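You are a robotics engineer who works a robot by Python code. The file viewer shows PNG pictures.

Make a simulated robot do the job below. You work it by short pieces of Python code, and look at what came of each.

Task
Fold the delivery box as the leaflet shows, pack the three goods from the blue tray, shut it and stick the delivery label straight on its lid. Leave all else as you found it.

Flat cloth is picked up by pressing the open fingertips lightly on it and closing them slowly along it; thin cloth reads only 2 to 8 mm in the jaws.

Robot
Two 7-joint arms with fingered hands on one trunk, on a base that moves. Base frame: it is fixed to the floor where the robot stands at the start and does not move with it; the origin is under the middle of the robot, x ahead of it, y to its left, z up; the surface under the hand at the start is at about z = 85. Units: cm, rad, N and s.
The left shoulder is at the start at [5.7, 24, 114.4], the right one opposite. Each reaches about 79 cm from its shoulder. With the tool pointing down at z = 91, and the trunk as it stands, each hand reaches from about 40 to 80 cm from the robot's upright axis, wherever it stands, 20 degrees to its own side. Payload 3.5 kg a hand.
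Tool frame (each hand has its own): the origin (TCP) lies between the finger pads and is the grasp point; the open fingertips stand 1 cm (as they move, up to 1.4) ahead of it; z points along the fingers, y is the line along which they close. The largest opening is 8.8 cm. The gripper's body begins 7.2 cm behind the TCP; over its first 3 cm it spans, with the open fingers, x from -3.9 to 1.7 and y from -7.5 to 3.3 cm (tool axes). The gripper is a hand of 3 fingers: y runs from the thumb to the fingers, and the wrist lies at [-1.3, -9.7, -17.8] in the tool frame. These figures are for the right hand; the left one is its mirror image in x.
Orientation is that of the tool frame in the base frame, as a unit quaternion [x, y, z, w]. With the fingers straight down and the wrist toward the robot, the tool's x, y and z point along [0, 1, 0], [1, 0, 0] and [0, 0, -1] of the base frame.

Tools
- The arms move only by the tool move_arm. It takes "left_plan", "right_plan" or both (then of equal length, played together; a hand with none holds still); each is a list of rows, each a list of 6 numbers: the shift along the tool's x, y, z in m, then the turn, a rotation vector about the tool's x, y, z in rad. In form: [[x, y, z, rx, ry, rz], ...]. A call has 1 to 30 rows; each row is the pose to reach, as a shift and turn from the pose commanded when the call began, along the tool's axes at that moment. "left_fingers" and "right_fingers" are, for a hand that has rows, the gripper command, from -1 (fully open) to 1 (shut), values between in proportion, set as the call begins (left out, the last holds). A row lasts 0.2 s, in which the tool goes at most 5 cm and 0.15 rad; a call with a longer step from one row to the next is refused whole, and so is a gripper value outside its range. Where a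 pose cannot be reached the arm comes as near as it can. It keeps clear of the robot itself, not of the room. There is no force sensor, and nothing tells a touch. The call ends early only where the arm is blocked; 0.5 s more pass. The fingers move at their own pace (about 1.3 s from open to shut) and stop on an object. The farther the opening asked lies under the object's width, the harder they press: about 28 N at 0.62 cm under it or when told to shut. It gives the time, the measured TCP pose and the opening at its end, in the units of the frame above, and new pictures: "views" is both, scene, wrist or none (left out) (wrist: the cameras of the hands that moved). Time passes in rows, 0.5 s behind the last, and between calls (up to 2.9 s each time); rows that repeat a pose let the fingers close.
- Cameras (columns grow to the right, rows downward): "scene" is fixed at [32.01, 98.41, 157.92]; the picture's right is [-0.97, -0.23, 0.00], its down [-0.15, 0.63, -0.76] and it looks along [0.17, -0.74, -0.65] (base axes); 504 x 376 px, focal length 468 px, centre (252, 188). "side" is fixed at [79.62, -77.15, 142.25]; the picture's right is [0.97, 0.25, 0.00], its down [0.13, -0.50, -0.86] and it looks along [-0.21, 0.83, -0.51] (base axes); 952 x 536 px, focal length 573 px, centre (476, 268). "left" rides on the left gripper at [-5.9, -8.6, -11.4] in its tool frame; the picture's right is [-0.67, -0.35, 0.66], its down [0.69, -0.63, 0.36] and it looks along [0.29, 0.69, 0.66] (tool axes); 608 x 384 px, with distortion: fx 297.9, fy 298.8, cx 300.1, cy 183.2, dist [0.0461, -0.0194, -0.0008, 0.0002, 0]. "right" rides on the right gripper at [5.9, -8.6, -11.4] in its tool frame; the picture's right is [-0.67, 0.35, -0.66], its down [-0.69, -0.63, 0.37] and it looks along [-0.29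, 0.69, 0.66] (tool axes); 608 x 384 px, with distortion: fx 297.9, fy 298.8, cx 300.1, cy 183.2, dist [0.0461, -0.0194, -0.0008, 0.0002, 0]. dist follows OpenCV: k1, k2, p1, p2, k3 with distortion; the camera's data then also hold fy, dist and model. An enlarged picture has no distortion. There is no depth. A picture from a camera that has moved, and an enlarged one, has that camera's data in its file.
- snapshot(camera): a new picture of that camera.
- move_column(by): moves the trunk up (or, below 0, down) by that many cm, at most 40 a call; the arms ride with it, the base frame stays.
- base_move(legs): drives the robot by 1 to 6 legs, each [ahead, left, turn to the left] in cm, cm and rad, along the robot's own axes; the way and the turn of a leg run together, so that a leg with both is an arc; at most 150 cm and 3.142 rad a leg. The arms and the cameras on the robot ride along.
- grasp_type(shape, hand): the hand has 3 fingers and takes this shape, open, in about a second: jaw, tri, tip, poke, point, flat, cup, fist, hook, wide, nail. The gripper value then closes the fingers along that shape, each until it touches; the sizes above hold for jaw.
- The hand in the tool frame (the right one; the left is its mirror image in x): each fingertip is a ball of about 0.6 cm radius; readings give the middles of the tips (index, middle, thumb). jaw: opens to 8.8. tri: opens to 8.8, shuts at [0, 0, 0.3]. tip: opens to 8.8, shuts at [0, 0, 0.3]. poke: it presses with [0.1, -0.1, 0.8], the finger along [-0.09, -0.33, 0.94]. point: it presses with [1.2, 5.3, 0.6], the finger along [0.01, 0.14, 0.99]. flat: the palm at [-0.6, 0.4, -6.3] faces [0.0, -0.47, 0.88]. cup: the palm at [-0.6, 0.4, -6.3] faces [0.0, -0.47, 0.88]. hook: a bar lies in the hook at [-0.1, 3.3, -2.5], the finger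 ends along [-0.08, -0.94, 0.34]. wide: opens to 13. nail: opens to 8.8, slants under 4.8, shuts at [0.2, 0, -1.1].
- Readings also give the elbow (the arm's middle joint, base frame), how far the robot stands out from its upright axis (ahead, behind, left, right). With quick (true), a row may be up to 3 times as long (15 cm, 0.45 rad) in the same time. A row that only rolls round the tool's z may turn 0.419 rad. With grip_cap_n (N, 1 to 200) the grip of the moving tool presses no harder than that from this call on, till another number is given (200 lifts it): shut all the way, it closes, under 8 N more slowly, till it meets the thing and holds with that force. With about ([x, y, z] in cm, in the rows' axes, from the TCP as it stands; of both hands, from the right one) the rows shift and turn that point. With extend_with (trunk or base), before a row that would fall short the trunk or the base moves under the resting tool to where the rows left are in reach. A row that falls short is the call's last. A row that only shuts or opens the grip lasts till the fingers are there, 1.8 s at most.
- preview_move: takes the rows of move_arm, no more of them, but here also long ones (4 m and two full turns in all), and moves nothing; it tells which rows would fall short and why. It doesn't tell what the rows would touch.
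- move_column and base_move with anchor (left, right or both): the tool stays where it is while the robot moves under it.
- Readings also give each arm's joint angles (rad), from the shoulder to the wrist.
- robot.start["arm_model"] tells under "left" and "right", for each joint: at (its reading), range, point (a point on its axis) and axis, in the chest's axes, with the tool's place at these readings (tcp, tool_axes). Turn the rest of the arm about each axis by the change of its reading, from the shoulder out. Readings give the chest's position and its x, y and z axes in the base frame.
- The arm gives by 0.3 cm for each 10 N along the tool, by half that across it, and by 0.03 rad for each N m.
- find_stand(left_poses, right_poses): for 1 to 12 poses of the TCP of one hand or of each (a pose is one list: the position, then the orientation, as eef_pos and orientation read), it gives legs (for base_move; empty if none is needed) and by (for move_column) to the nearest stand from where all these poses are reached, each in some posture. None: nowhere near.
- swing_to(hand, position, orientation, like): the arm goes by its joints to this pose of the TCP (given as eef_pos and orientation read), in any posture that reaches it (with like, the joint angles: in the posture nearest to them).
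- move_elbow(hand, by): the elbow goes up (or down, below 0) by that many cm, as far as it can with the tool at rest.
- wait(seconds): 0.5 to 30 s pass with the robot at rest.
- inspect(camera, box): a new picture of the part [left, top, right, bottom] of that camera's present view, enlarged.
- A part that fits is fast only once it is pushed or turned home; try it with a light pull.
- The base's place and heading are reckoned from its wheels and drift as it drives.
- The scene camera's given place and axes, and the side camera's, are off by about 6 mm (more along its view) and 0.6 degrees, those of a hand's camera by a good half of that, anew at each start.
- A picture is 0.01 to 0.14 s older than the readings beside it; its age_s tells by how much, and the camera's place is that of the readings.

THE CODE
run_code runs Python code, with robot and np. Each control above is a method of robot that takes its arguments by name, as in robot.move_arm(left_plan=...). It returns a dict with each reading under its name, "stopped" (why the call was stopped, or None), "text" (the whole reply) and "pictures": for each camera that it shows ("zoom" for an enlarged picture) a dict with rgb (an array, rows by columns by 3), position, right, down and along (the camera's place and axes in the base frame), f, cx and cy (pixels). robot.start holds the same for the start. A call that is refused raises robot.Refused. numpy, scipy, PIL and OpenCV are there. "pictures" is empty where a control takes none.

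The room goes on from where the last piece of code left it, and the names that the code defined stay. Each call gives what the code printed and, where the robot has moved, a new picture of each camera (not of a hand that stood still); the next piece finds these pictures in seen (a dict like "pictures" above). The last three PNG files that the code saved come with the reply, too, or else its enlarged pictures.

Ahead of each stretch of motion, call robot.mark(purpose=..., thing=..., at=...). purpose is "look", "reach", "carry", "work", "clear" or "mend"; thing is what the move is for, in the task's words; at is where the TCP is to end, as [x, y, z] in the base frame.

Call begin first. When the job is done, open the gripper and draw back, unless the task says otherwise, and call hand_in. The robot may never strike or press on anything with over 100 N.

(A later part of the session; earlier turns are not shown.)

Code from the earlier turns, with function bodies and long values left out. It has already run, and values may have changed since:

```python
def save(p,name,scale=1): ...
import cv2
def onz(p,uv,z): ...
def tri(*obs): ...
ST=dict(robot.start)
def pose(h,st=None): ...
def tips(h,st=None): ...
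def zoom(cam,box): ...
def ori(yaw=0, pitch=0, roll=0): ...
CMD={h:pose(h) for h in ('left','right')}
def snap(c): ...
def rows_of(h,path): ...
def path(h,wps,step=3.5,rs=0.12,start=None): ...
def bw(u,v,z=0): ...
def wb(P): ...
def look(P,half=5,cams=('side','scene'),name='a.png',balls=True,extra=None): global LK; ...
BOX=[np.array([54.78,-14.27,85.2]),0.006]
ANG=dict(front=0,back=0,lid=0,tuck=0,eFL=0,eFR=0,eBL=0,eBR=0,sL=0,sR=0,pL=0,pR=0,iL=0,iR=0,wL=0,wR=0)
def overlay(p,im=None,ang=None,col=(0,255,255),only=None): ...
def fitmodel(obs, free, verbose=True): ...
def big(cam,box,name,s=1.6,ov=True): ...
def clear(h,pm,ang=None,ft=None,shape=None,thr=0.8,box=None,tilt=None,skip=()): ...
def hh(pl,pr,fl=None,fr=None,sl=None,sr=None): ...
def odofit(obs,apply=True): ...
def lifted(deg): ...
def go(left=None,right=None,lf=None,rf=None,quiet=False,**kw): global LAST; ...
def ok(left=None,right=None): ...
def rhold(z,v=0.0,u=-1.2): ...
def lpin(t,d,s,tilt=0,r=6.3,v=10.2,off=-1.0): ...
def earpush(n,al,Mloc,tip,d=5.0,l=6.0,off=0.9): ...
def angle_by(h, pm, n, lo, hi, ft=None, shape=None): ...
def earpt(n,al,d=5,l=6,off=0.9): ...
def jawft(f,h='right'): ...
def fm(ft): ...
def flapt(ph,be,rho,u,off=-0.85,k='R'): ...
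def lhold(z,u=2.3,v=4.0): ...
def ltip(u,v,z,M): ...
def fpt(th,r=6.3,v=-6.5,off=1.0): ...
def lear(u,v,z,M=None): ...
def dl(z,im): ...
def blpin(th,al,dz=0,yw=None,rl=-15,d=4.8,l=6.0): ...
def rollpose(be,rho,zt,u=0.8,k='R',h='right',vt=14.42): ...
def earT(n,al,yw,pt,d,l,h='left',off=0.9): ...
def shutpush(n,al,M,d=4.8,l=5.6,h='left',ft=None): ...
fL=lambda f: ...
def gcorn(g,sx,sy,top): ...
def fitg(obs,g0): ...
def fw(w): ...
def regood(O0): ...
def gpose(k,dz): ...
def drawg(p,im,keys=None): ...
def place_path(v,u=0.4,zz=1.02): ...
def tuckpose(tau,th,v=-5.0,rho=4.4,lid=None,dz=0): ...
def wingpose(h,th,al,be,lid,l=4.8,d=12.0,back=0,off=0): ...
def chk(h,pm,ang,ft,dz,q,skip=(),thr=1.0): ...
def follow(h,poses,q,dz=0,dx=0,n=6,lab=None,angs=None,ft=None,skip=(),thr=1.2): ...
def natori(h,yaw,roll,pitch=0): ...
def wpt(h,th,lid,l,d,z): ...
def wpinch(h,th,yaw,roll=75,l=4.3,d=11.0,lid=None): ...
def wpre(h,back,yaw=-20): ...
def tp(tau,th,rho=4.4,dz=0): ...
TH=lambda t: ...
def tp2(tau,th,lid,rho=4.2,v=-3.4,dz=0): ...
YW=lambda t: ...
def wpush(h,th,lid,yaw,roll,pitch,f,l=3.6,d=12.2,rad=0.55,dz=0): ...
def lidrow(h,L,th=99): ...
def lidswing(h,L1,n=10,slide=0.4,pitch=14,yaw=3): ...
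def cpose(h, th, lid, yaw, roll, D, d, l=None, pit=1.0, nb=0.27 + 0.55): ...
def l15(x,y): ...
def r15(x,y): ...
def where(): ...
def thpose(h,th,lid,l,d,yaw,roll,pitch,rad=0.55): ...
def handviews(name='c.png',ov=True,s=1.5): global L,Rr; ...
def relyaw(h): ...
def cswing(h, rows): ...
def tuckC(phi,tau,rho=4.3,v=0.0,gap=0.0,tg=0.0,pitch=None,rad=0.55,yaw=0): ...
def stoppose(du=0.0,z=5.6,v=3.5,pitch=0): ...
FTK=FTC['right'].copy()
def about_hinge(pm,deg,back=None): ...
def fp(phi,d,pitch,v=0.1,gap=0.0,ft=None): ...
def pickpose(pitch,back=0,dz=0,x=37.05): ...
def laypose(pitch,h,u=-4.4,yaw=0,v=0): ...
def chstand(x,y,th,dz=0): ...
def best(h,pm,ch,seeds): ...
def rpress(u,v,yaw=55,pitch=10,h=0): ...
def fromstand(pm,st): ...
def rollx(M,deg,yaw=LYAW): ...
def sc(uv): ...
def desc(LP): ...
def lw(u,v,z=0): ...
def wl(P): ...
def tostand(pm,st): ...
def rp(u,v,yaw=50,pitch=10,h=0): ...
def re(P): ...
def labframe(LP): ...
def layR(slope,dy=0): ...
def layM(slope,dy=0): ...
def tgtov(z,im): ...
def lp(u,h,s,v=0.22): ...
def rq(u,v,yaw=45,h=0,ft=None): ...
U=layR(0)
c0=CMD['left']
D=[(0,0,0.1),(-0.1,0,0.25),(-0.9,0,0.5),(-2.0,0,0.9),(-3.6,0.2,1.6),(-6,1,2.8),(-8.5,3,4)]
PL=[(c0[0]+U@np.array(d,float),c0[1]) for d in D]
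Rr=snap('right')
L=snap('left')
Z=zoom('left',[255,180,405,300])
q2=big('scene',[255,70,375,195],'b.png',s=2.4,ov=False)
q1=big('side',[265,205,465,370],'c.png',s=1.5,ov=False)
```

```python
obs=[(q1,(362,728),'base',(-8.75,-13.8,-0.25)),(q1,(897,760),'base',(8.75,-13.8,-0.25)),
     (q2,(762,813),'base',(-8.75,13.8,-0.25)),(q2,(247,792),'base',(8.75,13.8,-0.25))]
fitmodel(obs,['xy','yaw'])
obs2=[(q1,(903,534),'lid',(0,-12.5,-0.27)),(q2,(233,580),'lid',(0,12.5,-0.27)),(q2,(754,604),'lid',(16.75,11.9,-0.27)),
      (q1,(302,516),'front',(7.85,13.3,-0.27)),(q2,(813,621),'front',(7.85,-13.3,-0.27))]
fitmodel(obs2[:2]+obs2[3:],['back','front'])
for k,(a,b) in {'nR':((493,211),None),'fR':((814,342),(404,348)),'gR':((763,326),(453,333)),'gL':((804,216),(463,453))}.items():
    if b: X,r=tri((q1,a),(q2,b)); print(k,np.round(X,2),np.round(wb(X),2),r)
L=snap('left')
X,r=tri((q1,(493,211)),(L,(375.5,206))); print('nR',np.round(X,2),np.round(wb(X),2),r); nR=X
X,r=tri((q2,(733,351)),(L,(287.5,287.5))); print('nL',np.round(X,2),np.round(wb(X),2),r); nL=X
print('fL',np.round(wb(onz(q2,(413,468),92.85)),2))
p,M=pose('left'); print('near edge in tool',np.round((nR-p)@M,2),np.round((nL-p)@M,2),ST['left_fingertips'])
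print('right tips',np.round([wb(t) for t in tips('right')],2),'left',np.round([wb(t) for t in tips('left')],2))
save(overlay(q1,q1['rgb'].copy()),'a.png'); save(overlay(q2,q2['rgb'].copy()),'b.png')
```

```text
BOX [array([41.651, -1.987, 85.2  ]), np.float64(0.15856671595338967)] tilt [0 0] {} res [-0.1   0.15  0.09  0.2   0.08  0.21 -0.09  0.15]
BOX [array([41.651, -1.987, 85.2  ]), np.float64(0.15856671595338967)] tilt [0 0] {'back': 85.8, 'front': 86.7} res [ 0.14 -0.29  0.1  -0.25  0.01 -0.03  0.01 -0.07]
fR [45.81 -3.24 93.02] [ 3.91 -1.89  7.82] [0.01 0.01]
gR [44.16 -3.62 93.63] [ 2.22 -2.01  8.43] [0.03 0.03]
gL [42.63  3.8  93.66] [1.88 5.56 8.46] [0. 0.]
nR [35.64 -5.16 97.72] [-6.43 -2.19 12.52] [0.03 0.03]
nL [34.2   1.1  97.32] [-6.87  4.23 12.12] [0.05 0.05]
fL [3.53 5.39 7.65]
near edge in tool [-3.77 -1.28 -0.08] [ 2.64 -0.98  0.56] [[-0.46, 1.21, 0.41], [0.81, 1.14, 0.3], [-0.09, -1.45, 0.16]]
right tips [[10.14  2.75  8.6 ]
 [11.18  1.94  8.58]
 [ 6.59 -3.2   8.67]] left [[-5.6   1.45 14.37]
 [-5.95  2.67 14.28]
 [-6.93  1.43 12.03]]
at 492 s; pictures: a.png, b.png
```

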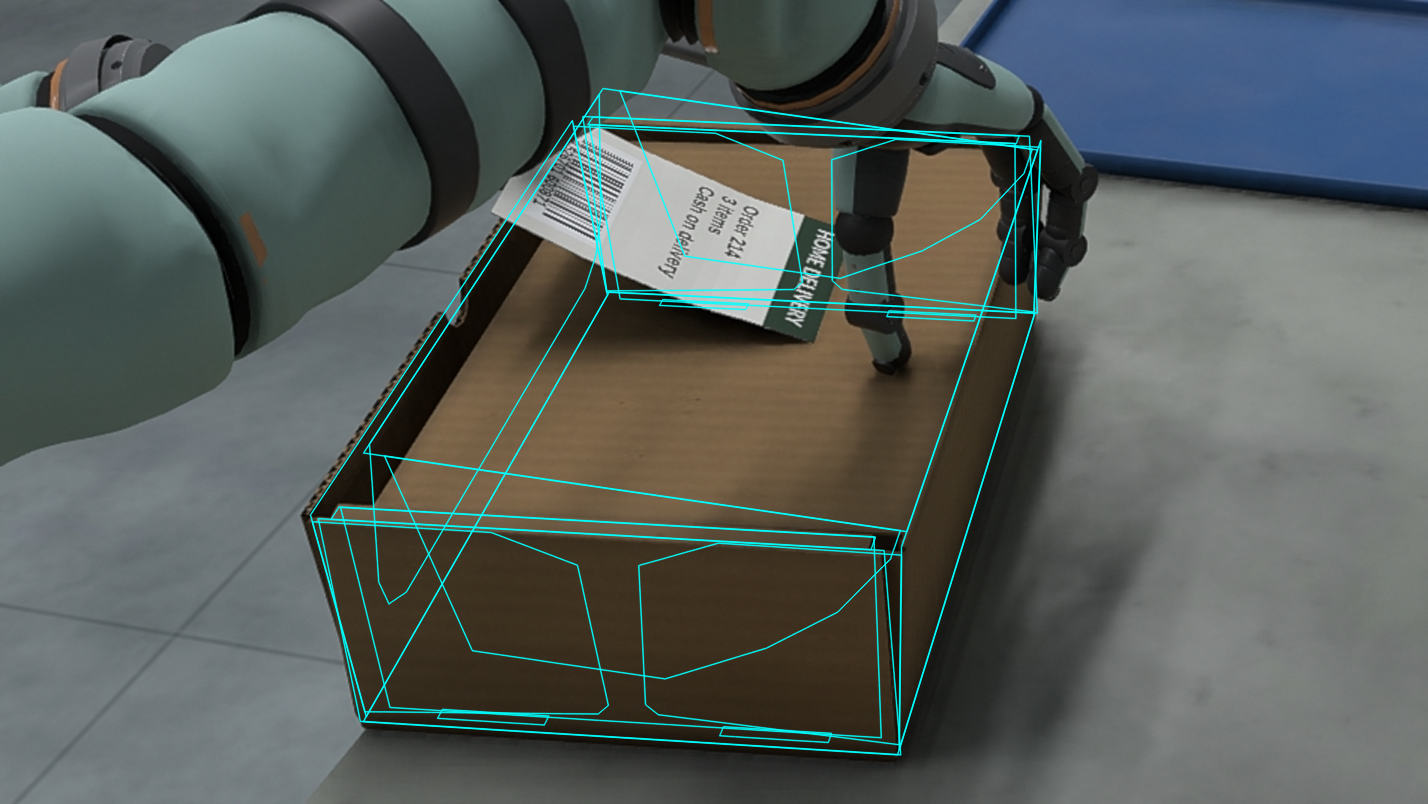

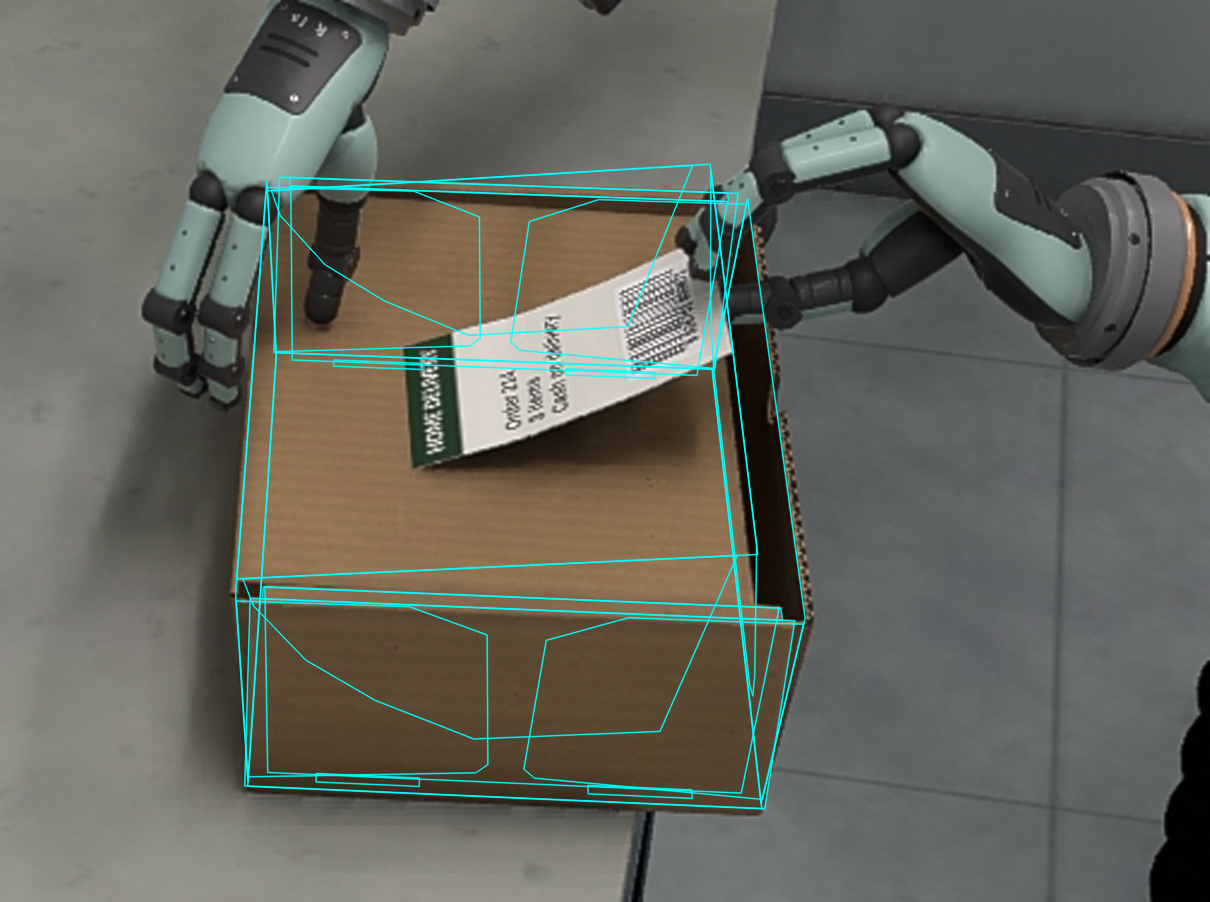

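```python
ANG['lid']=96.3
BYAW=np.degrees(BOX[1]); LC=bw(0.85,0,0); LC[2]=93.0; U=layR(0)
def thumbat(u,v,z,yaw=55,pitch=8):
    M=ori(BYAW+yaw,pitch); P=bw(u,v,0); P[2]=z; return (P-M@FTK[2],M)
c0=CMD['right']; print(np.round(c0[0]+c0[1]@FTK[2],2))
stp=thumbat(4.9,1.7,94.3)
PR=[(c0[0]+[0,0,0.9],c0[1]),(c0[0]+[0,0,1.7],c0[1]),thumbat(5.9,-0.8,95.0,54,4),thumbat(5.2,1.2,94.9,55,7),stp]
for pm in PR: print(np.round([wb(pm[0]+pm[1]@t) for t in FTK],2).tolist(),hh(CMD['left'],pm,jawft(0.7,'left'),FTK))
print(ok(right=PR))
```

```text
[49.   -4.   93.36]
[[10.34, 2.45, 9.02], [11.48, 1.69, 9.1], [6.94, -3.15, 9.06]] f0/cam 6.1
[[10.34, 2.45, 9.82], [11.48, 1.69, 9.9], [6.94, -3.15, 9.86]] f0/cam 6.4
[[9.33, 4.77, 10.08], [10.47, 4.0, 10.16], [5.9, -0.8, 9.8]] f0/cam 4.2
[[8.52, 6.81, 10.32], [9.67, 6.06, 10.4], [5.2, 1.2, 9.7]] f0/cam 2.5
[[8.21, 7.3, 9.83], [9.36, 6.55, 9.92], [4.9, 1.7, 9.1]] f0/cam 1.7
every row is in reach
right fingertips at the last pose, as now bent (base frame): [[48.5, 6.7, 95.0], [49.8, 6.1, 95.0], [46.4, 0.6, 94.2]]
True
at 492 s; pictures: scene, side
```

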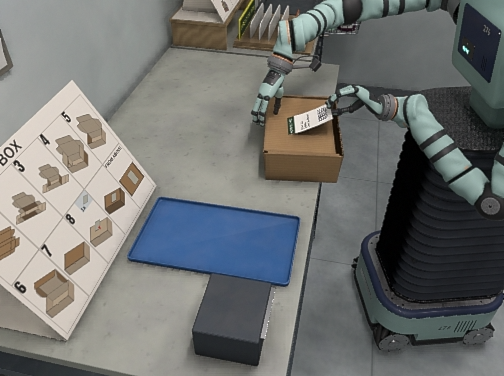

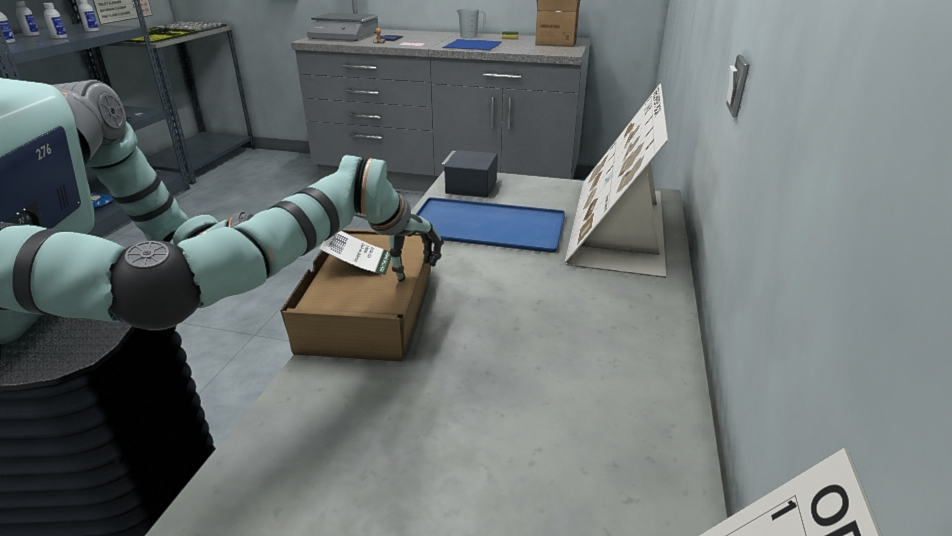

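```python
adv=(CMD['left'][0]+U@np.array([1.4,0,-0.6]),CMD['left'][1])
for yw in (55,65,75):
    for pt in (2,4,6):
        pm=thumbat(4.9,1.7,93.75,yw,pt); print(yw,pt,hh(adv,pm,jawft(0.7,'left'),FTK),np.round([wb(pm[0]+pm[1]@t) for t in FTK[:2]],2).tolist(),'fall short' not in robot.preview_move(right_plan=rows_of('right',[pm]))['text'])
```

```text
55 2 f0/cam 1.3 [[8.24, 7.34, 8.6], [9.39, 6.59, 8.68]] True
55 4 f0/cam 1.1 [[8.23, 7.33, 8.83], [9.38, 6.58, 8.91]] True
55 6 f0/cam 1.0 [[8.23, 7.32, 9.05], [9.37, 6.57, 9.14]] True
65 2 f0/cam 2.2 [[7.21, 7.83, 8.6], [8.47, 7.3, 8.68]] True
65 4 f0/cam 2.2 [[7.21, 7.83, 8.83], [8.47, 7.29, 8.91]] True
65 6 f0/cam 2.3 [[7.2, 7.81, 9.05], [8.46, 7.27, 9.14]] True
75 2 f0/cam 3.5 [[6.11, 8.14, 8.6], [7.44, 7.83, 8.68]] True
75 4 f0/cam 3.6 [[6.11, 8.13, 8.83], [7.44, 7.82, 8.91]] True
75 6 f0/cam 3.7 [[6.1, 8.12, 9.05], [7.44, 7.81, 9.14]] True
at 492 s; pictures: scene, side
```

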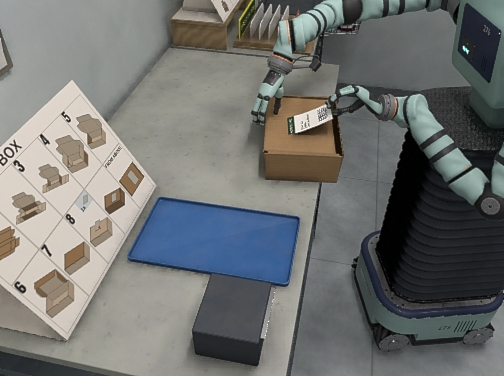

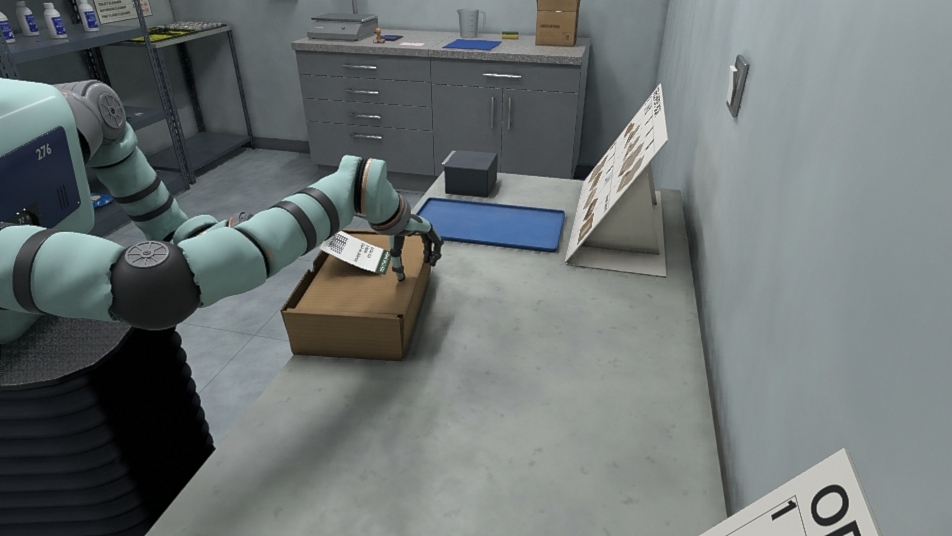

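```python
stp=thumbat(4.95,-1.3,94.35,87,-1.5)
c0=CMD['right']
PR=[(c0[0]+[0,0,0.9],c0[1]),(c0[0]+[0,0,1.7],c0[1])]+path('right',[thumbat(5.6,-1.8,95.1,75,-1.5),thumbat(5.0,-1.3,94.8,87,-1.5),stp],step=2,rs=0.13,start=(c0[0]+[0,0,1.7],c0[1]))
for pm in PR: print(np.round([wb(pm[0]+pm[1]@t) for t in FTK],2).tolist(),hh(CMD['left'],pm,jawft(0.7,'left'),FTK))
assert ok(right=PR)
robot.mark(purpose='mend',thing='delivery label (stop behind its far edge)',at=[float(x) for x in stp[0]])
go(right=PR)
look(bw(-1,1,9),half=11,name='a.png',balls=True)
Rr=snap('right'); L=snap('left')
save(np.hstack([cv2.resize(P['rgb'].copy(),None,fx=1.5,fy=1.5,interpolation=cv2.INTER_CUBIC) for P in (L,Rr)]),'b.png')
```

```text
[[10.34, 2.45, 9.02], [11.48, 1.69, 9.1], [6.94, -3.15, 9.06]] f0/cam 6.1
[[10.34, 2.45, 9.82], [11.48, 1.69, 9.9], [6.94, -3.15, 9.86]] f0/cam 6.4
[[9.18, 3.22, 9.73], [10.4, 2.61, 9.81], [6.47, -2.74, 9.87]] f0/cam 6.7
[[8.0, 3.95, 9.64], [9.29, 3.49, 9.72], [6.03, -2.29, 9.89]] f0/cam 6.9
[[6.81, 4.63, 9.55], [8.14, 4.33, 9.63], [5.6, -1.8, 9.9]] f0/cam 7.2
[[5.82, 4.95, 9.4], [7.19, 4.79, 9.48], [5.3, -1.57, 9.75]] f0/cam 7.6
[[4.84, 5.24, 9.25], [6.21, 5.22, 9.33], [5.0, -1.3, 9.6]] f0/cam 8.0
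[[4.79, 5.24, 8.8], [6.16, 5.22, 8.88], [4.95, -1.3, 9.15]] f0/cam 7.8
every row is in reach
right fingertips at the last pose, as now bent (base frame): [[45.4, 4.2, 94.0], [46.8, 4.3, 94.0], [46.9, -2.2, 94.3]]
NOTE ["right joints allow a turn about the tool's z of: [2.269, -0.349]"]
right at [46.33  0.81 94.43] err [-0.06 -0.02 -0.03] rot [-0.004  0.003  0.002] w 5.09 q [1.475, 0.302, -0.916, 0.942, 1.895, -1.391, -0.178] elb [34.04, -33.07, 109.67]
   tips [[45.51, 4.07, 93.99], [46.83, 4.16, 93.97], [46.62, -2.36, 94.3]]
at 495 s; pictures: scene, right, side, a.png, b.png
```

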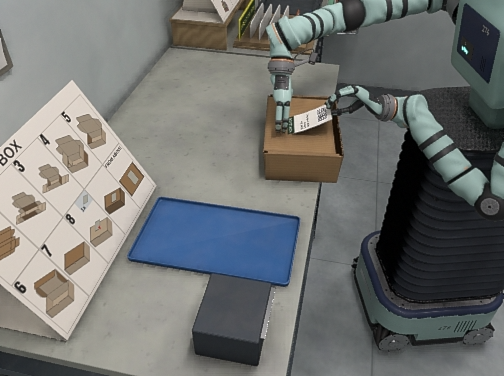

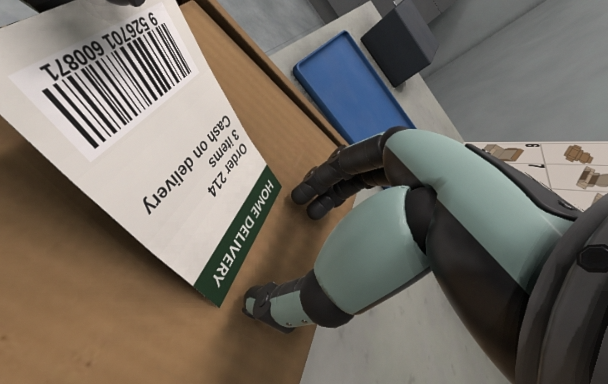

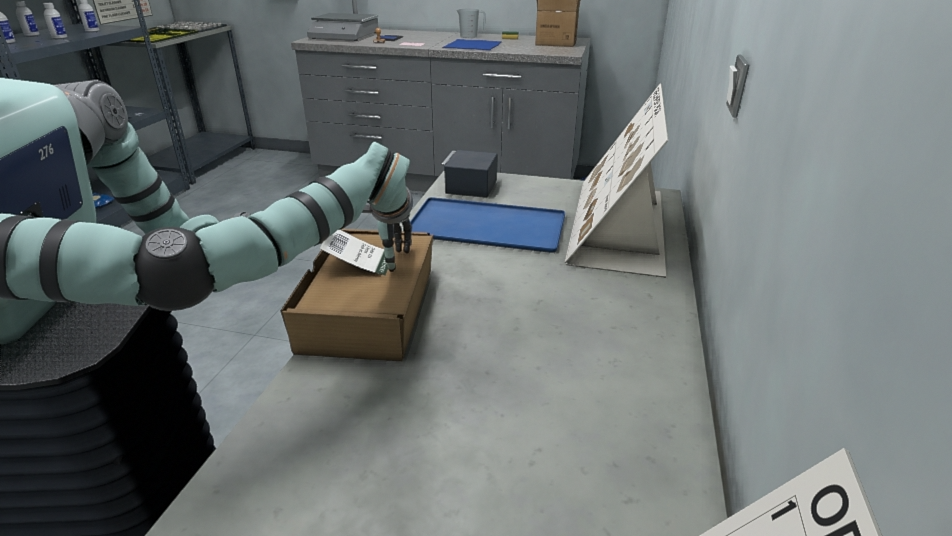

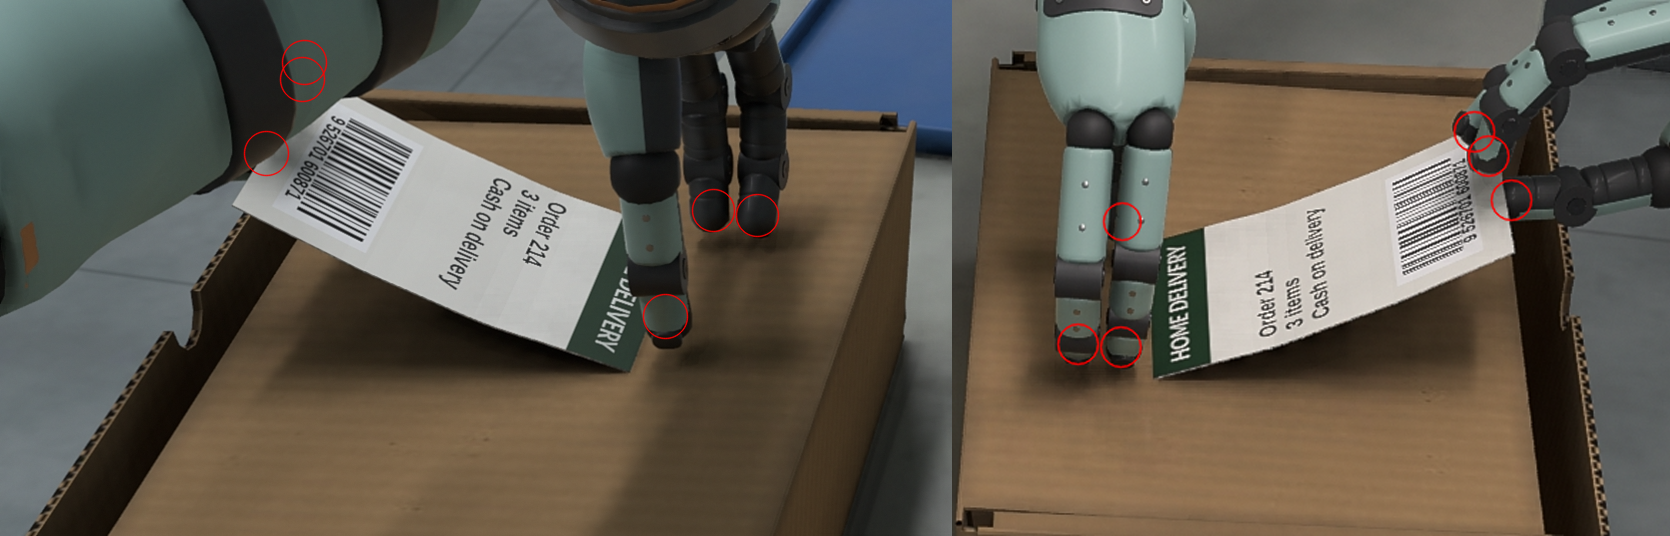

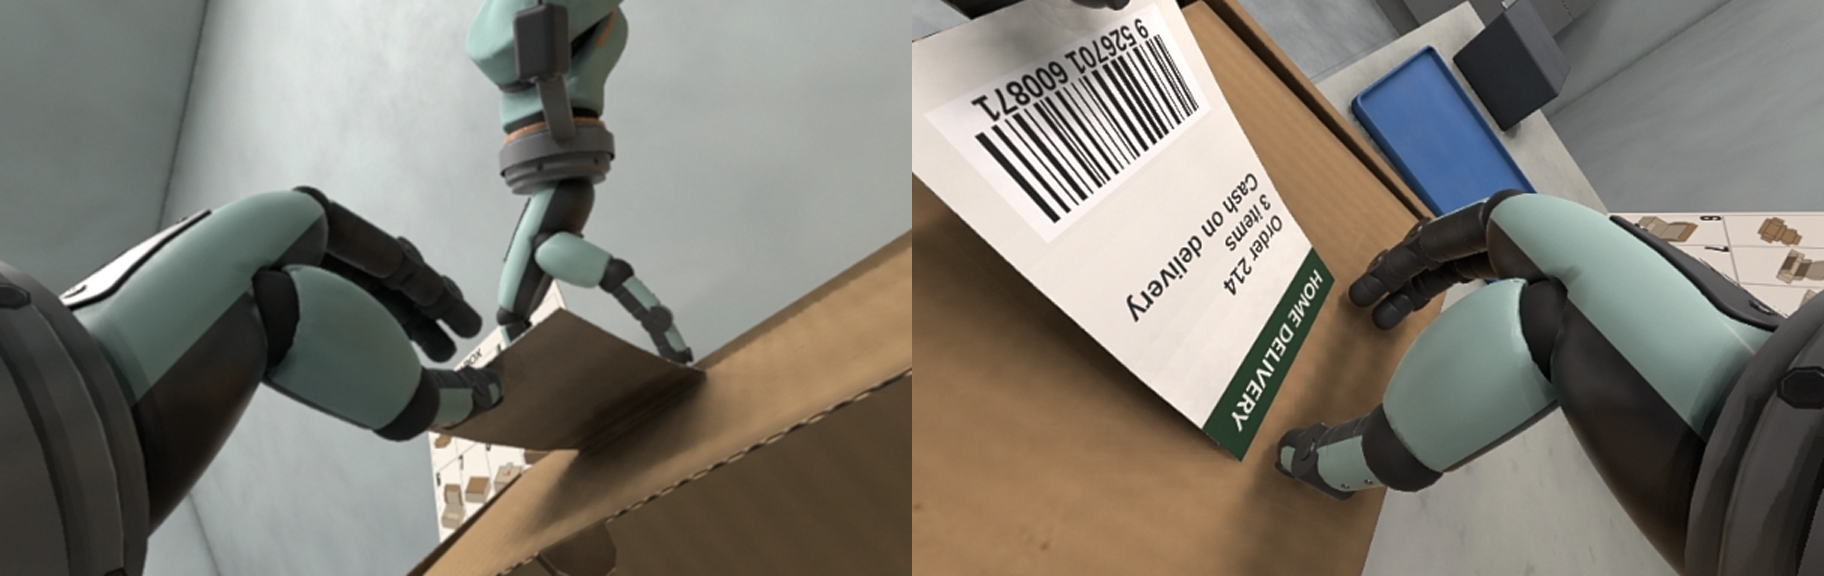

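```python
c0=CMD['right']; r1=(c0[0]+U@np.array([-0.1,0,-0.45]),c0[1])
l0=CMD['left']; dirn=layR(25,2)[:,0]
PL=[l0,(l0[0]+dirn*0.3,l0[1]),(l0[0]+dirn*0.7,l0[1]),(l0[0]+dirn*1.1,l0[1]),(l0[0]+dirn*1.5,l0[1])]
PR=[r1]*5
assert ok(left=PL,right=PR)
robot.mark(purpose='mend',thing='delivery label (take it again)',at=[float(x) for x in PL[-1][0]])
go(left=PL,right=PR)
look(bw(-1,1,9),half=11,name='a.png',balls=True)
Rr=snap('right'); L=snap('left')
save(np.hstack([cv2.resize(P['rgb'].copy(),None,fx=1.5,fy=1.5,interpolation=cv2.INTER_CUBIC) for P in (L,Rr)]),'b.png')
Z=zoom('left',[255,180,405,300]); save(cv2.resize(Z['rgb'],None,fx=1.5,fy=1.5,interpolation=cv2.INTER_CUBIC),'c.png')
```

```text
every row is in reach
left fingertips at the last pose, as now bent (base frame): [[37.2, -1.0, 99.0], [36.6, 0.3, 99.0], [35.9, -1.1, 96.7]]
right fingertips at the last pose, as now bent (base frame): [[45.3, 4.2, 93.5], [46.7, 4.3, 93.5], [46.5, -2.3, 93.8]]
NOTE ["left joints allow a turn about the tool's z of: [2.269, -0.698]", "right joints allow a turn about the tool's z of: [2.269, -0.349]"]
left at [36.23 -0.83 98.18] err [-0.19  0.05 -0.04] rot [0.004 0.006 0.004] w 1.13 q [0.297, 0.304, -0.733, 2.176, 1.656, 1.164, -2.251] elb [-4.8, 9.32, 86.03]
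   tips [[37.18, -0.92, 99.14], [36.64, 0.23, 99.05], [36.03, -1.15, 96.8]]
right at [46.18  0.99 94.09] err [-0.11  0.18  0.08] rot [0.    0.001 0.002] w 5.13 q [1.468, 0.3, -0.916, 0.944, 1.887, -1.379, -0.182] elb [34.23, -32.96, 109.77]
   tips [[45.36, 4.25, 93.66], [46.66, 4.23, 93.69], [46.47, -2.18, 93.94]]
at 497 s; pictures: scene, left, side, a.png, b.png, c.png
```

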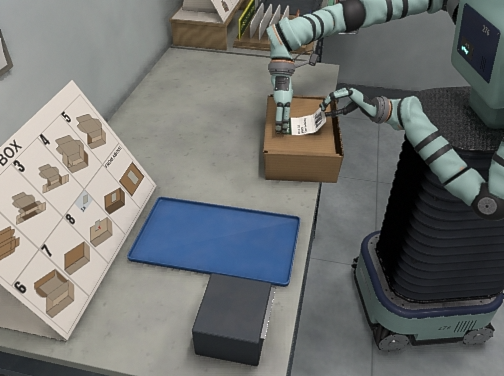

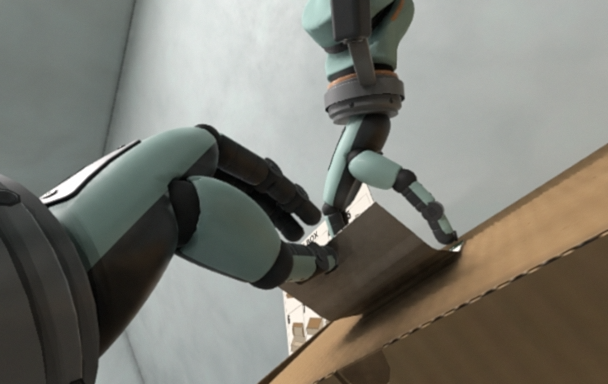

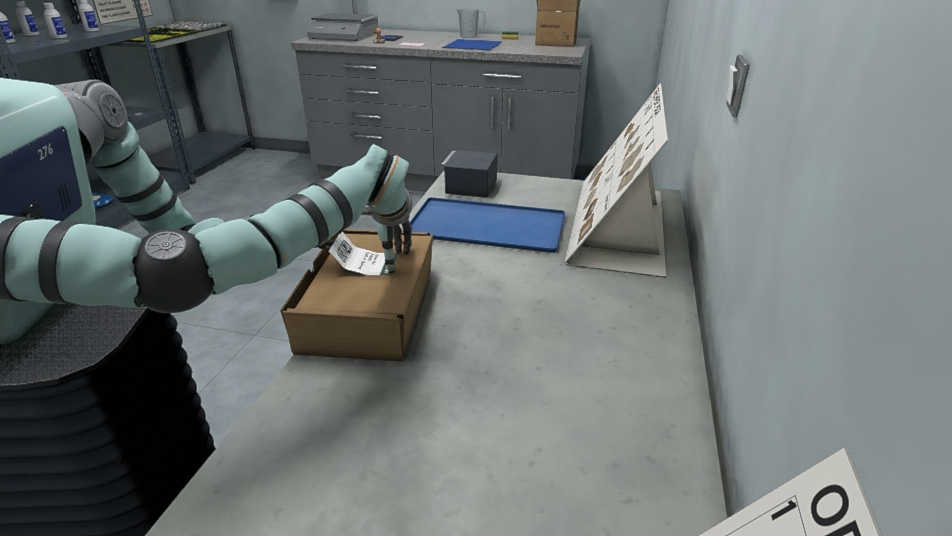

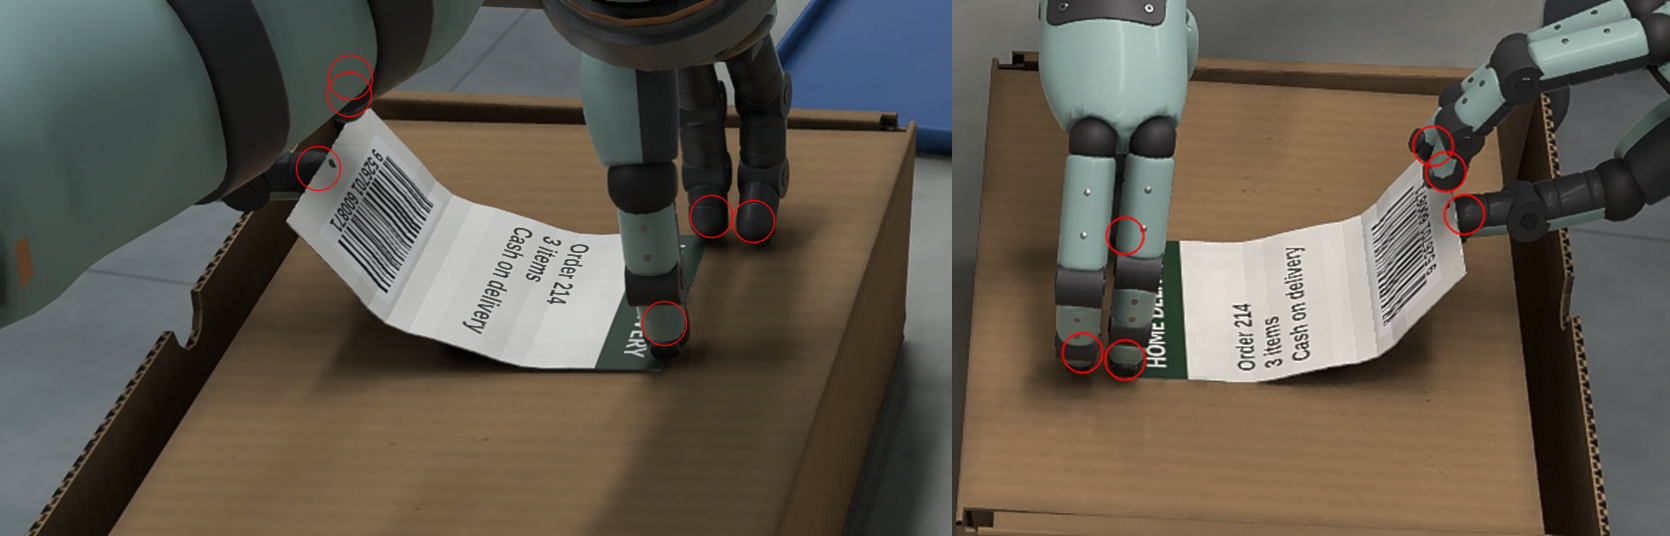

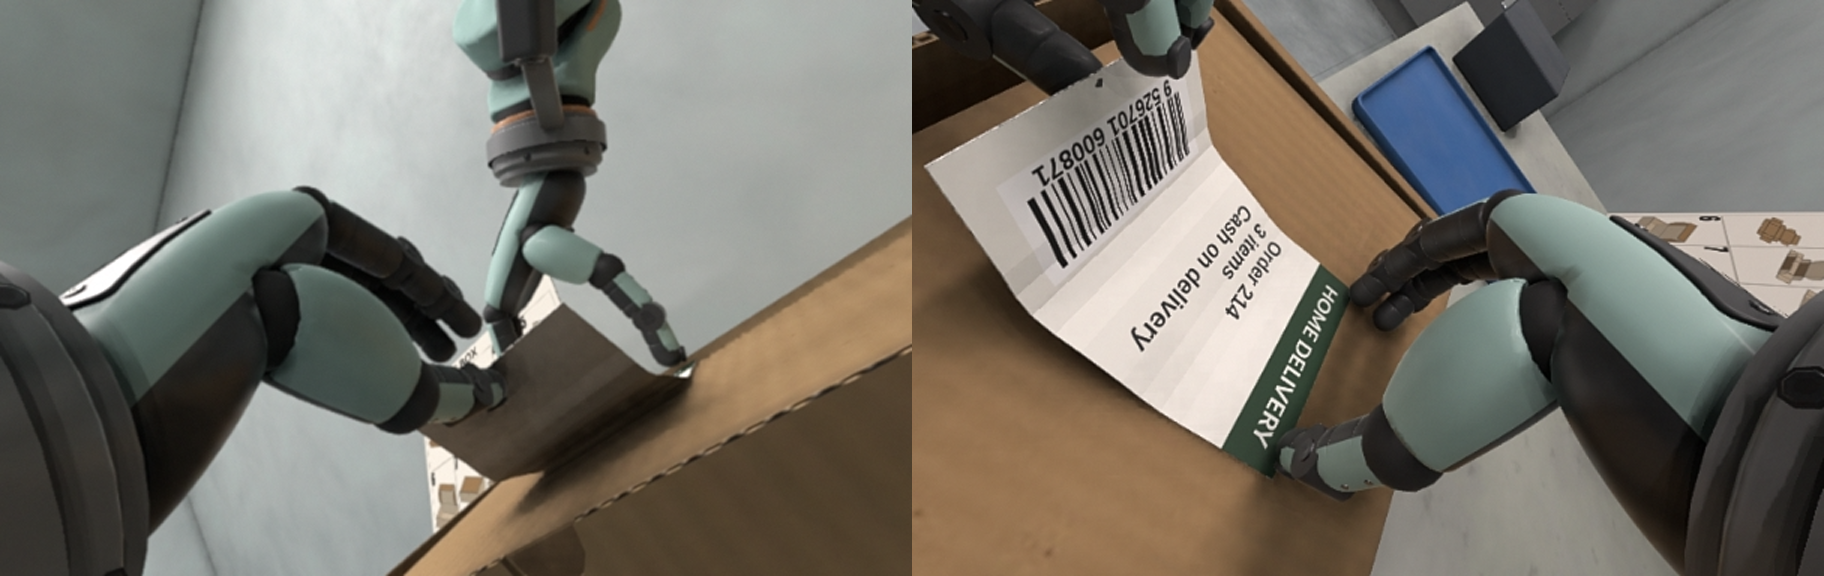

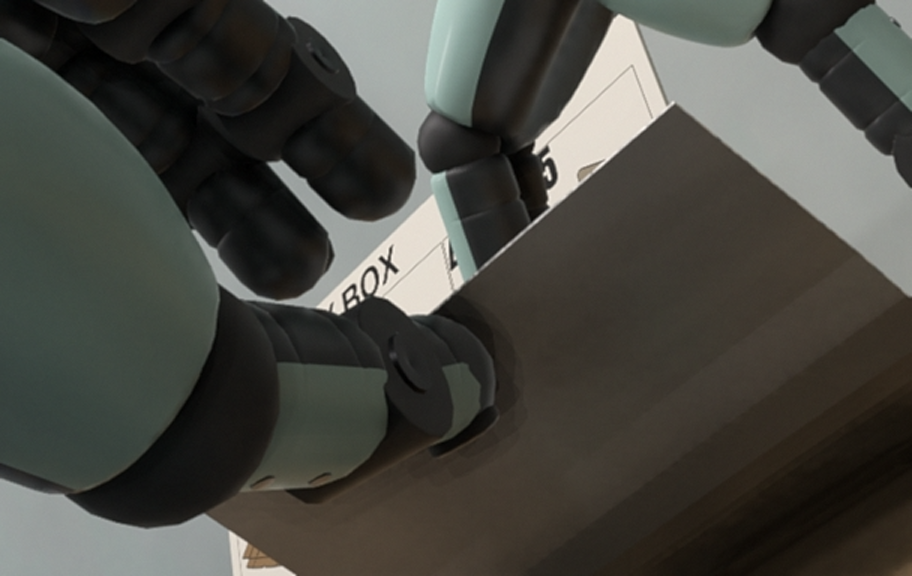

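```python
Rr=snap('right')
def r15(uv): return ((uv[0]-912)/1.5,uv[1]/1.5)
O={'nR':[(LK['side'],(287,221)),(Rr,r15((924,166)))],'nL':[(LK['side'],(372,109)),(LK['scene'],sc((1465,272)))],
   'h1R':[(LK['side'],(386,322)),(LK['scene'],sc((1364,215))),(Rr,r15((1034,314)))],'h1L':[(LK['side'],(448,193)),(LK['scene'],sc((1380,355))),(Rr,r15((1211,148)))],
   'gR':[(LK['side'],(594,368)),(LK['scene'],sc((1180,241))),(Rr,r15((1222,450)))],'gL':[(LK['scene'],sc((1188,378))),(Rr,r15((1319,265)))],
   'fR':[(LK['side'],(662,371)),(Rr,r15((1271,478)))],'h2L':[(LK['side'],(568,231)),(LK['scene'],sc((1257,382)))],'h2R':[(LK['side'],(518,365)),(LK['scene'],sc((1243,241)))]}
LP={}
for k,o in O.items():
    X,r=tri(*o); LP[k]=X; print(k,np.round(wb(X),2),r)
print('right tips',np.round([wb(t) for t in tips('right')],2).tolist(),'left',np.round([wb(t) for t in tips('left')],2).tolist())
print('lid BR',np.round(wb(onz(LK['scene'],sc((993,69)),93.07)),2),'BL',np.round(wb(onz(LK['side'],(910,131),93.07)),2))
FO=jawft(-1,'right')
def cage(u,v,zf,yaw=89,pitch=-1.5):
    M=ori(BYAW+yaw,pitch); p=bw(u,v,0); p[2]=zf-(M@FO[:2].mean(0))[2]; return (p,M)
for u in (-0.6,0,0.6):
    pm=cage(u,1.6,93.6); print(u,np.round([wb(pm[0]+pm[1]@t) for t in FO],2).tolist(),hh(CMD['left'],pm,jawft(0.7,'left'),FO))
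```

```text
nR [-4.92 -2.13 12.06] [0.1 0.1]
nL [-5.08  5.22 11.73] [0.16 0.16]
h1R [-2.64 -2.12  9.07] [0.03 0.11 0.13]
h1L [-2.91  5.33  8.89] [0.14 0.09 0.21]
gR [ 3.04 -2.04  7.95] [0.09 0.07 0.14]
gL [2.78 5.53 7.89] [0.07 0.07]
fR [ 4.88 -1.9   7.86] [0.08 0.08]
h2L [0.51 5.44 7.81] [0.11 0.11]
h2R [ 0.94 -2.2   7.93] [0.03 0.03]
right tips [[4.65, 5.57, 8.46], [5.93, 5.35, 8.49], [4.73, -0.95, 8.74]] left [[-4.24, 1.76, 13.94], [-4.6, 2.98, 13.85], [-5.42, 1.71, 11.6]]
lid BR [  9.32 -12.51   7.87] BL [ 9.35 12.54  7.87]
-0.6 [[-0.97, 6.54, 8.44], [0.31, 6.55, 8.36], [-0.69, -3.35, 8.8]] f0/palm 1.6
0 [[-0.37, 6.54, 8.44], [0.91, 6.55, 8.36], [-0.09, -3.35, 8.8]] tip0/palm 2.1
0.6 [[0.23, 6.54, 8.44], [1.51, 6.55, 8.36], [0.51, -3.35, 8.8]] tip0/palm 2.6
at 497 s; pictures: none, as the robot has not moved
```

```python
c0=CMD['right']
PR=[(c0[0]+U@np.array([0.15,0,0.9]),c0[1]),cage(4.3,1.8,94.9),cage(2.6,1.65,95.0),cage(0.8,1.65,94.8),cage(-0.3,1.65,94.3),cage(-0.4,1.65,93.65)]
print([hh(CMD['left'],pm,jawft(0.7,'left'),FO) for pm in PR])
assert ok(right=PR)
robot.mark(purpose='mend',thing='delivery label (guide it by its edge)',at=[float(x) for x in PR[-1][0]])
go(right=PR,rf=-1)
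print('right tips',np.round([wb(t) for t in tips('right')],2).tolist())
LC=bw(0.93,0,0); LC[2]=92.85
look(bw(0,1,9),half=11,name='a.png',balls=True,extra=tgtov)
Rr=snap('right'); L=snap('left')
save(np.hstack([cv2.resize(P['rgb'].copy(),None,fx=1.5,fy=1.5,interpolation=cv2.INTER_CUBIC) for P in (L,Rr)]),'b.png')
```

```text
['tip0/palm 7.3', 'tip0/palm 6.5', 'tip0/palm 5.0', 'f0/palm 3.3', 'f0/palm 2.1', 'tip0/palm 1.8']
every row is in reach
right fingertips at the last pose, as now bent (base frame): [[39.9, 2.9, 93.5], [41.3, 3.0, 93.5], [41.3, -3.5, 93.8]]
NOTE ["right joints allow a turn about the tool's z of: [2.443, -0.873]"]
right at [40.88 -0.18 94.12] err [-0.12  0.24  0.1 ] rot [ 0.004  0.004 -0.001] w 8.59 q [1.41, 0.412, -0.984, 1.293, 1.838, -1.342, 0.021] elb [35.19, -36.84, 108.97]
   tips [[39.64, 4.56, 93.85], [40.98, 4.98, 93.72], [41.58, -5.13, 94.17]]
right tips [[-0.96, 6.78, 8.65], [0.44, 6.98, 8.52], [-0.57, -3.09, 8.97]]
at 499 s; pictures: scene, right, side, a.png, b.png
```

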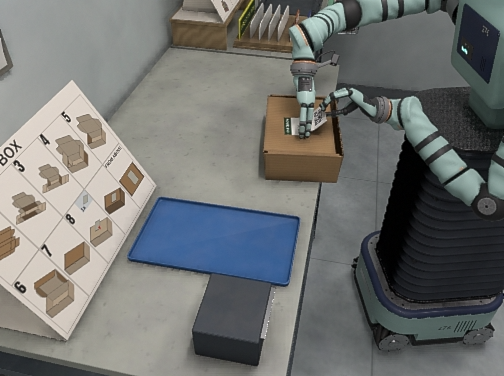

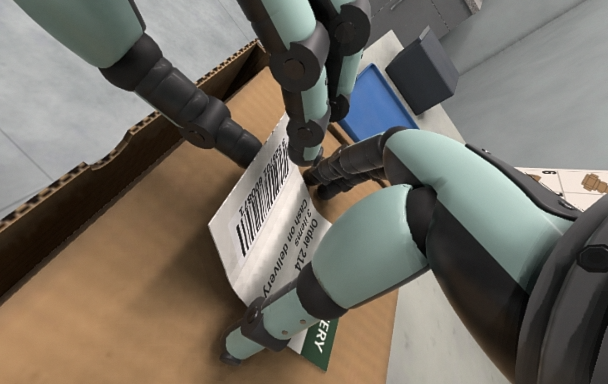

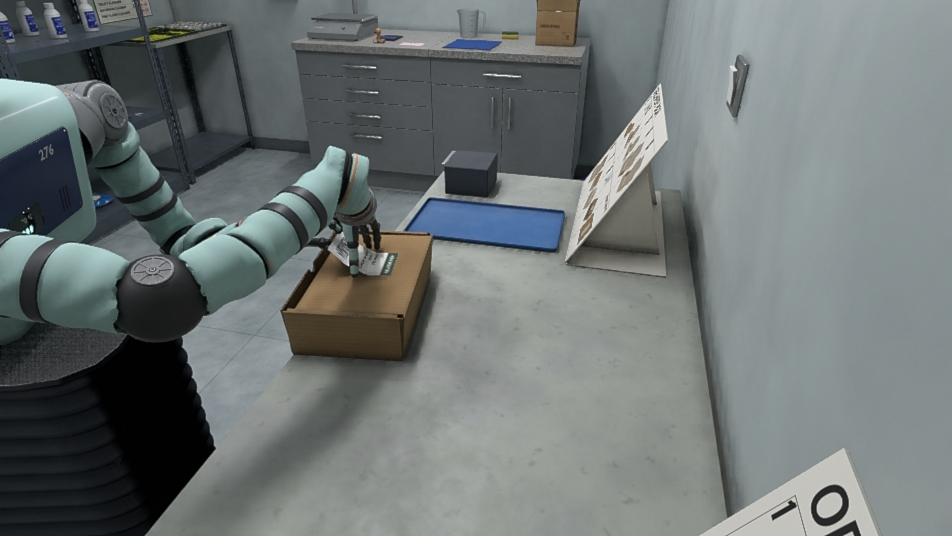

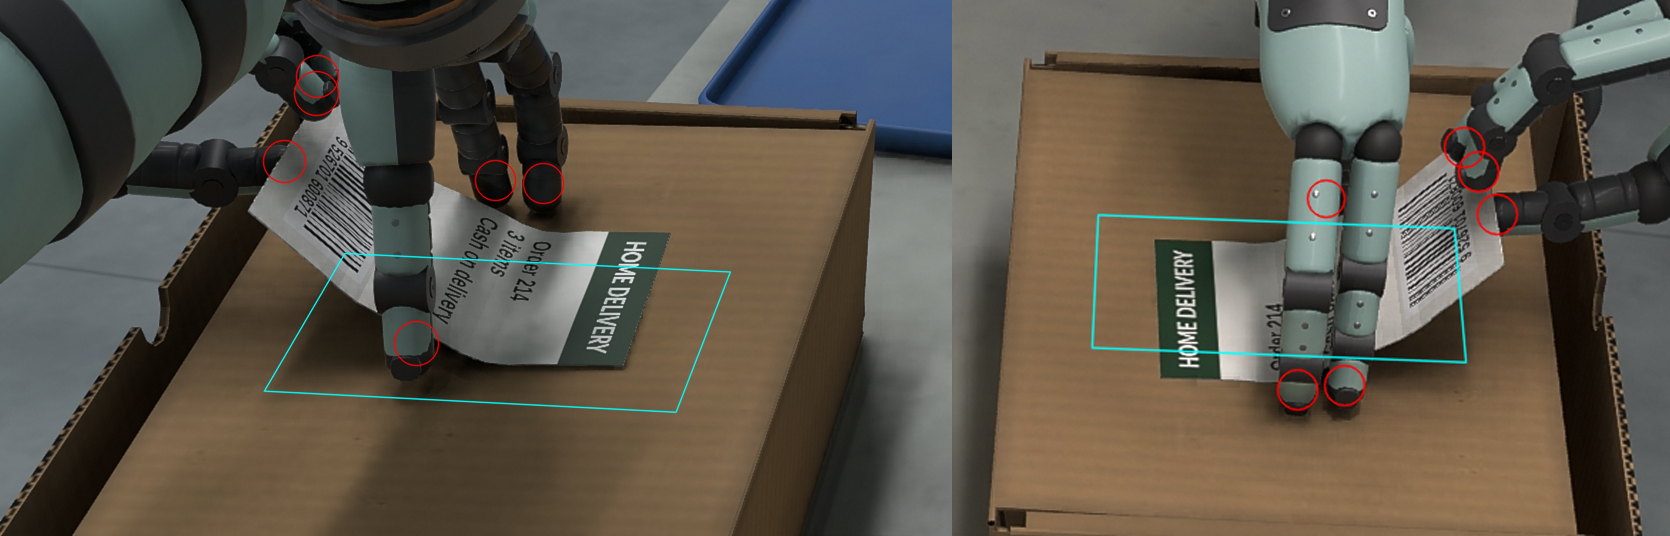

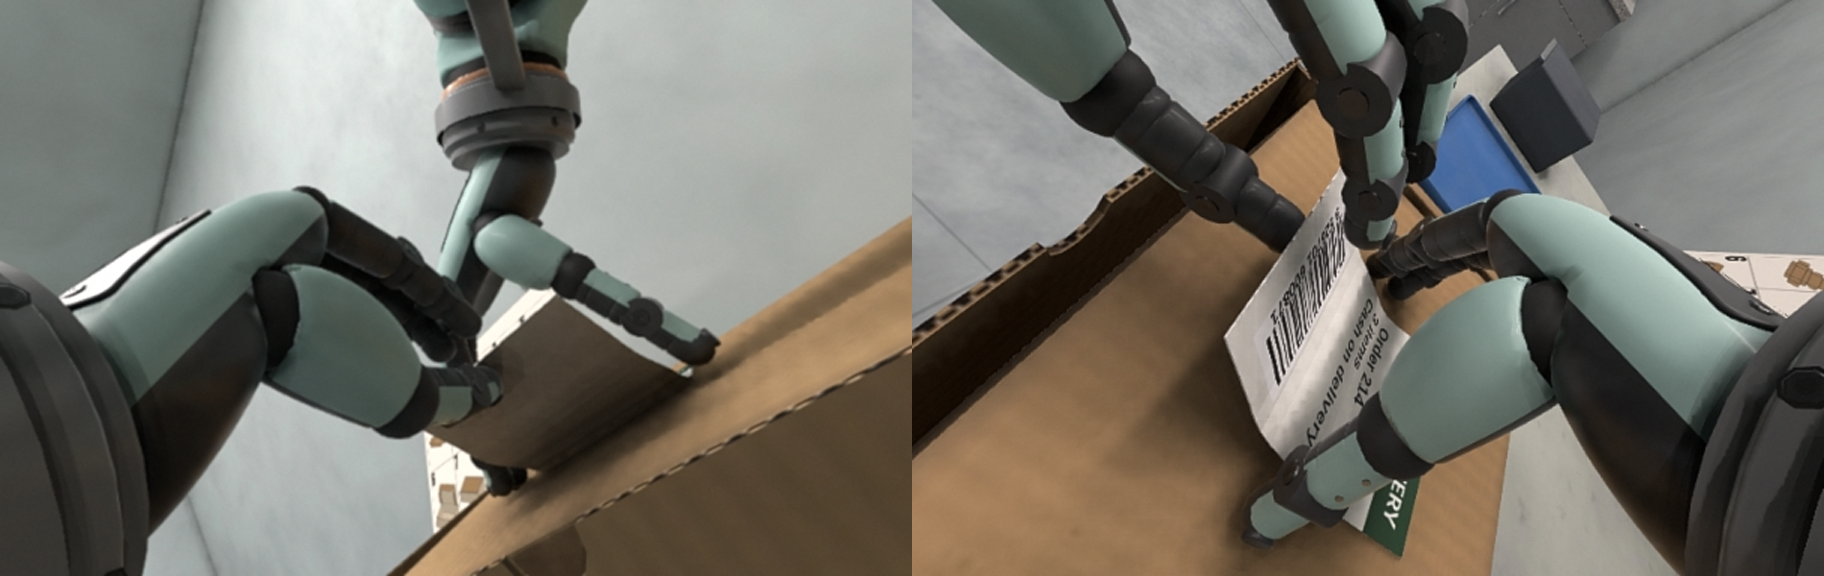

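```python
c0=CMD['right']; l0=CMD['left']
PR=[(c0[0]+U@np.array([0,-d,z]),c0[1]) for d,z in ((0.15,0.3),(0.7,0.3),(1.1,0.3),(1.5,0.3),(1.9,0.3),(2.25,0.3))]
PL=[(l0[0]+U@np.array([0,-d,0]),l0[1]) for d in (0,0,0.4,0.8,1.2,1.6)]
assert ok(left=PL,right=PR)
robot.mark(purpose='mend',thing='delivery label (centre it)',at=[float(x) for x in PR[-1][0]])
go(left=PL,right=PR)
print('right tips',np.round([wb(t) for t in tips('right')],2).tolist(),'left',np.round([wb(t) for t in tips('left')],2).tolist())
look(bw(0,1,9),half=11,name='a.png',balls=False,extra=tgtov)
Rr=snap('right'); L=snap('left')
save(np.hstack([cv2.resize(P['rgb'].copy(),None,fx=1.5,fy=1.5,interpolation=cv2.INTER_CUBIC) for P in (L,Rr)]),'b.png')
```

```text
every row is in reach
left fingertips at the last pose, as now bent (base frame): [[37.4, -2.6, 99.0], [36.9, -1.3, 99.0], [36.2, -2.7, 96.8]]
right fingertips at the last pose, as now bent (base frame): [[40.1, 2.3, 93.9], [41.4, 2.7, 93.8], [41.9, -7.5, 94.3]]
NOTE ["left joints allow a turn about the tool's z of: [2.269, -0.698]", "right joints allow a turn about the tool's z of: [2.443, -1.047]"]
left at [36.51 -2.28 97.95] err [-0.16  0.18 -0.27] rot [0.003 0.007 0.002] w 1.27 q [0.302, 0.257, -0.759, 2.155, 1.62, 1.176, -2.272] elb [-4.38, 8.07, 85.16]
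   tips [[37.46, -2.37, 98.91], [36.92, -1.22, 98.81], [36.26, -2.52, 96.66]]
right at [41.2  -2.57 94.22] err [-0.15  0.07 -0.1 ] rot [-0.     0.006 -0.001] w 8.59 q [1.384, 0.482, -0.976, 1.374, 1.857, -1.36, 0.033] elb [35.18, -39.14, 108.59]
   tips [[39.95, 2.17, 93.93], [41.41, 2.52, 93.8], [41.9, -7.52, 94.29]]
right tips [[-1.02, 4.37, 8.73], [0.47, 4.49, 8.6], [-0.63, -5.5, 9.09]] left [[-4.2, 0.28, 13.71], [-4.55, 1.51, 13.61], [-5.41, 0.33, 11.46]]
at 500 s; pictures: scene, right, left, side, a.png, b.png
```

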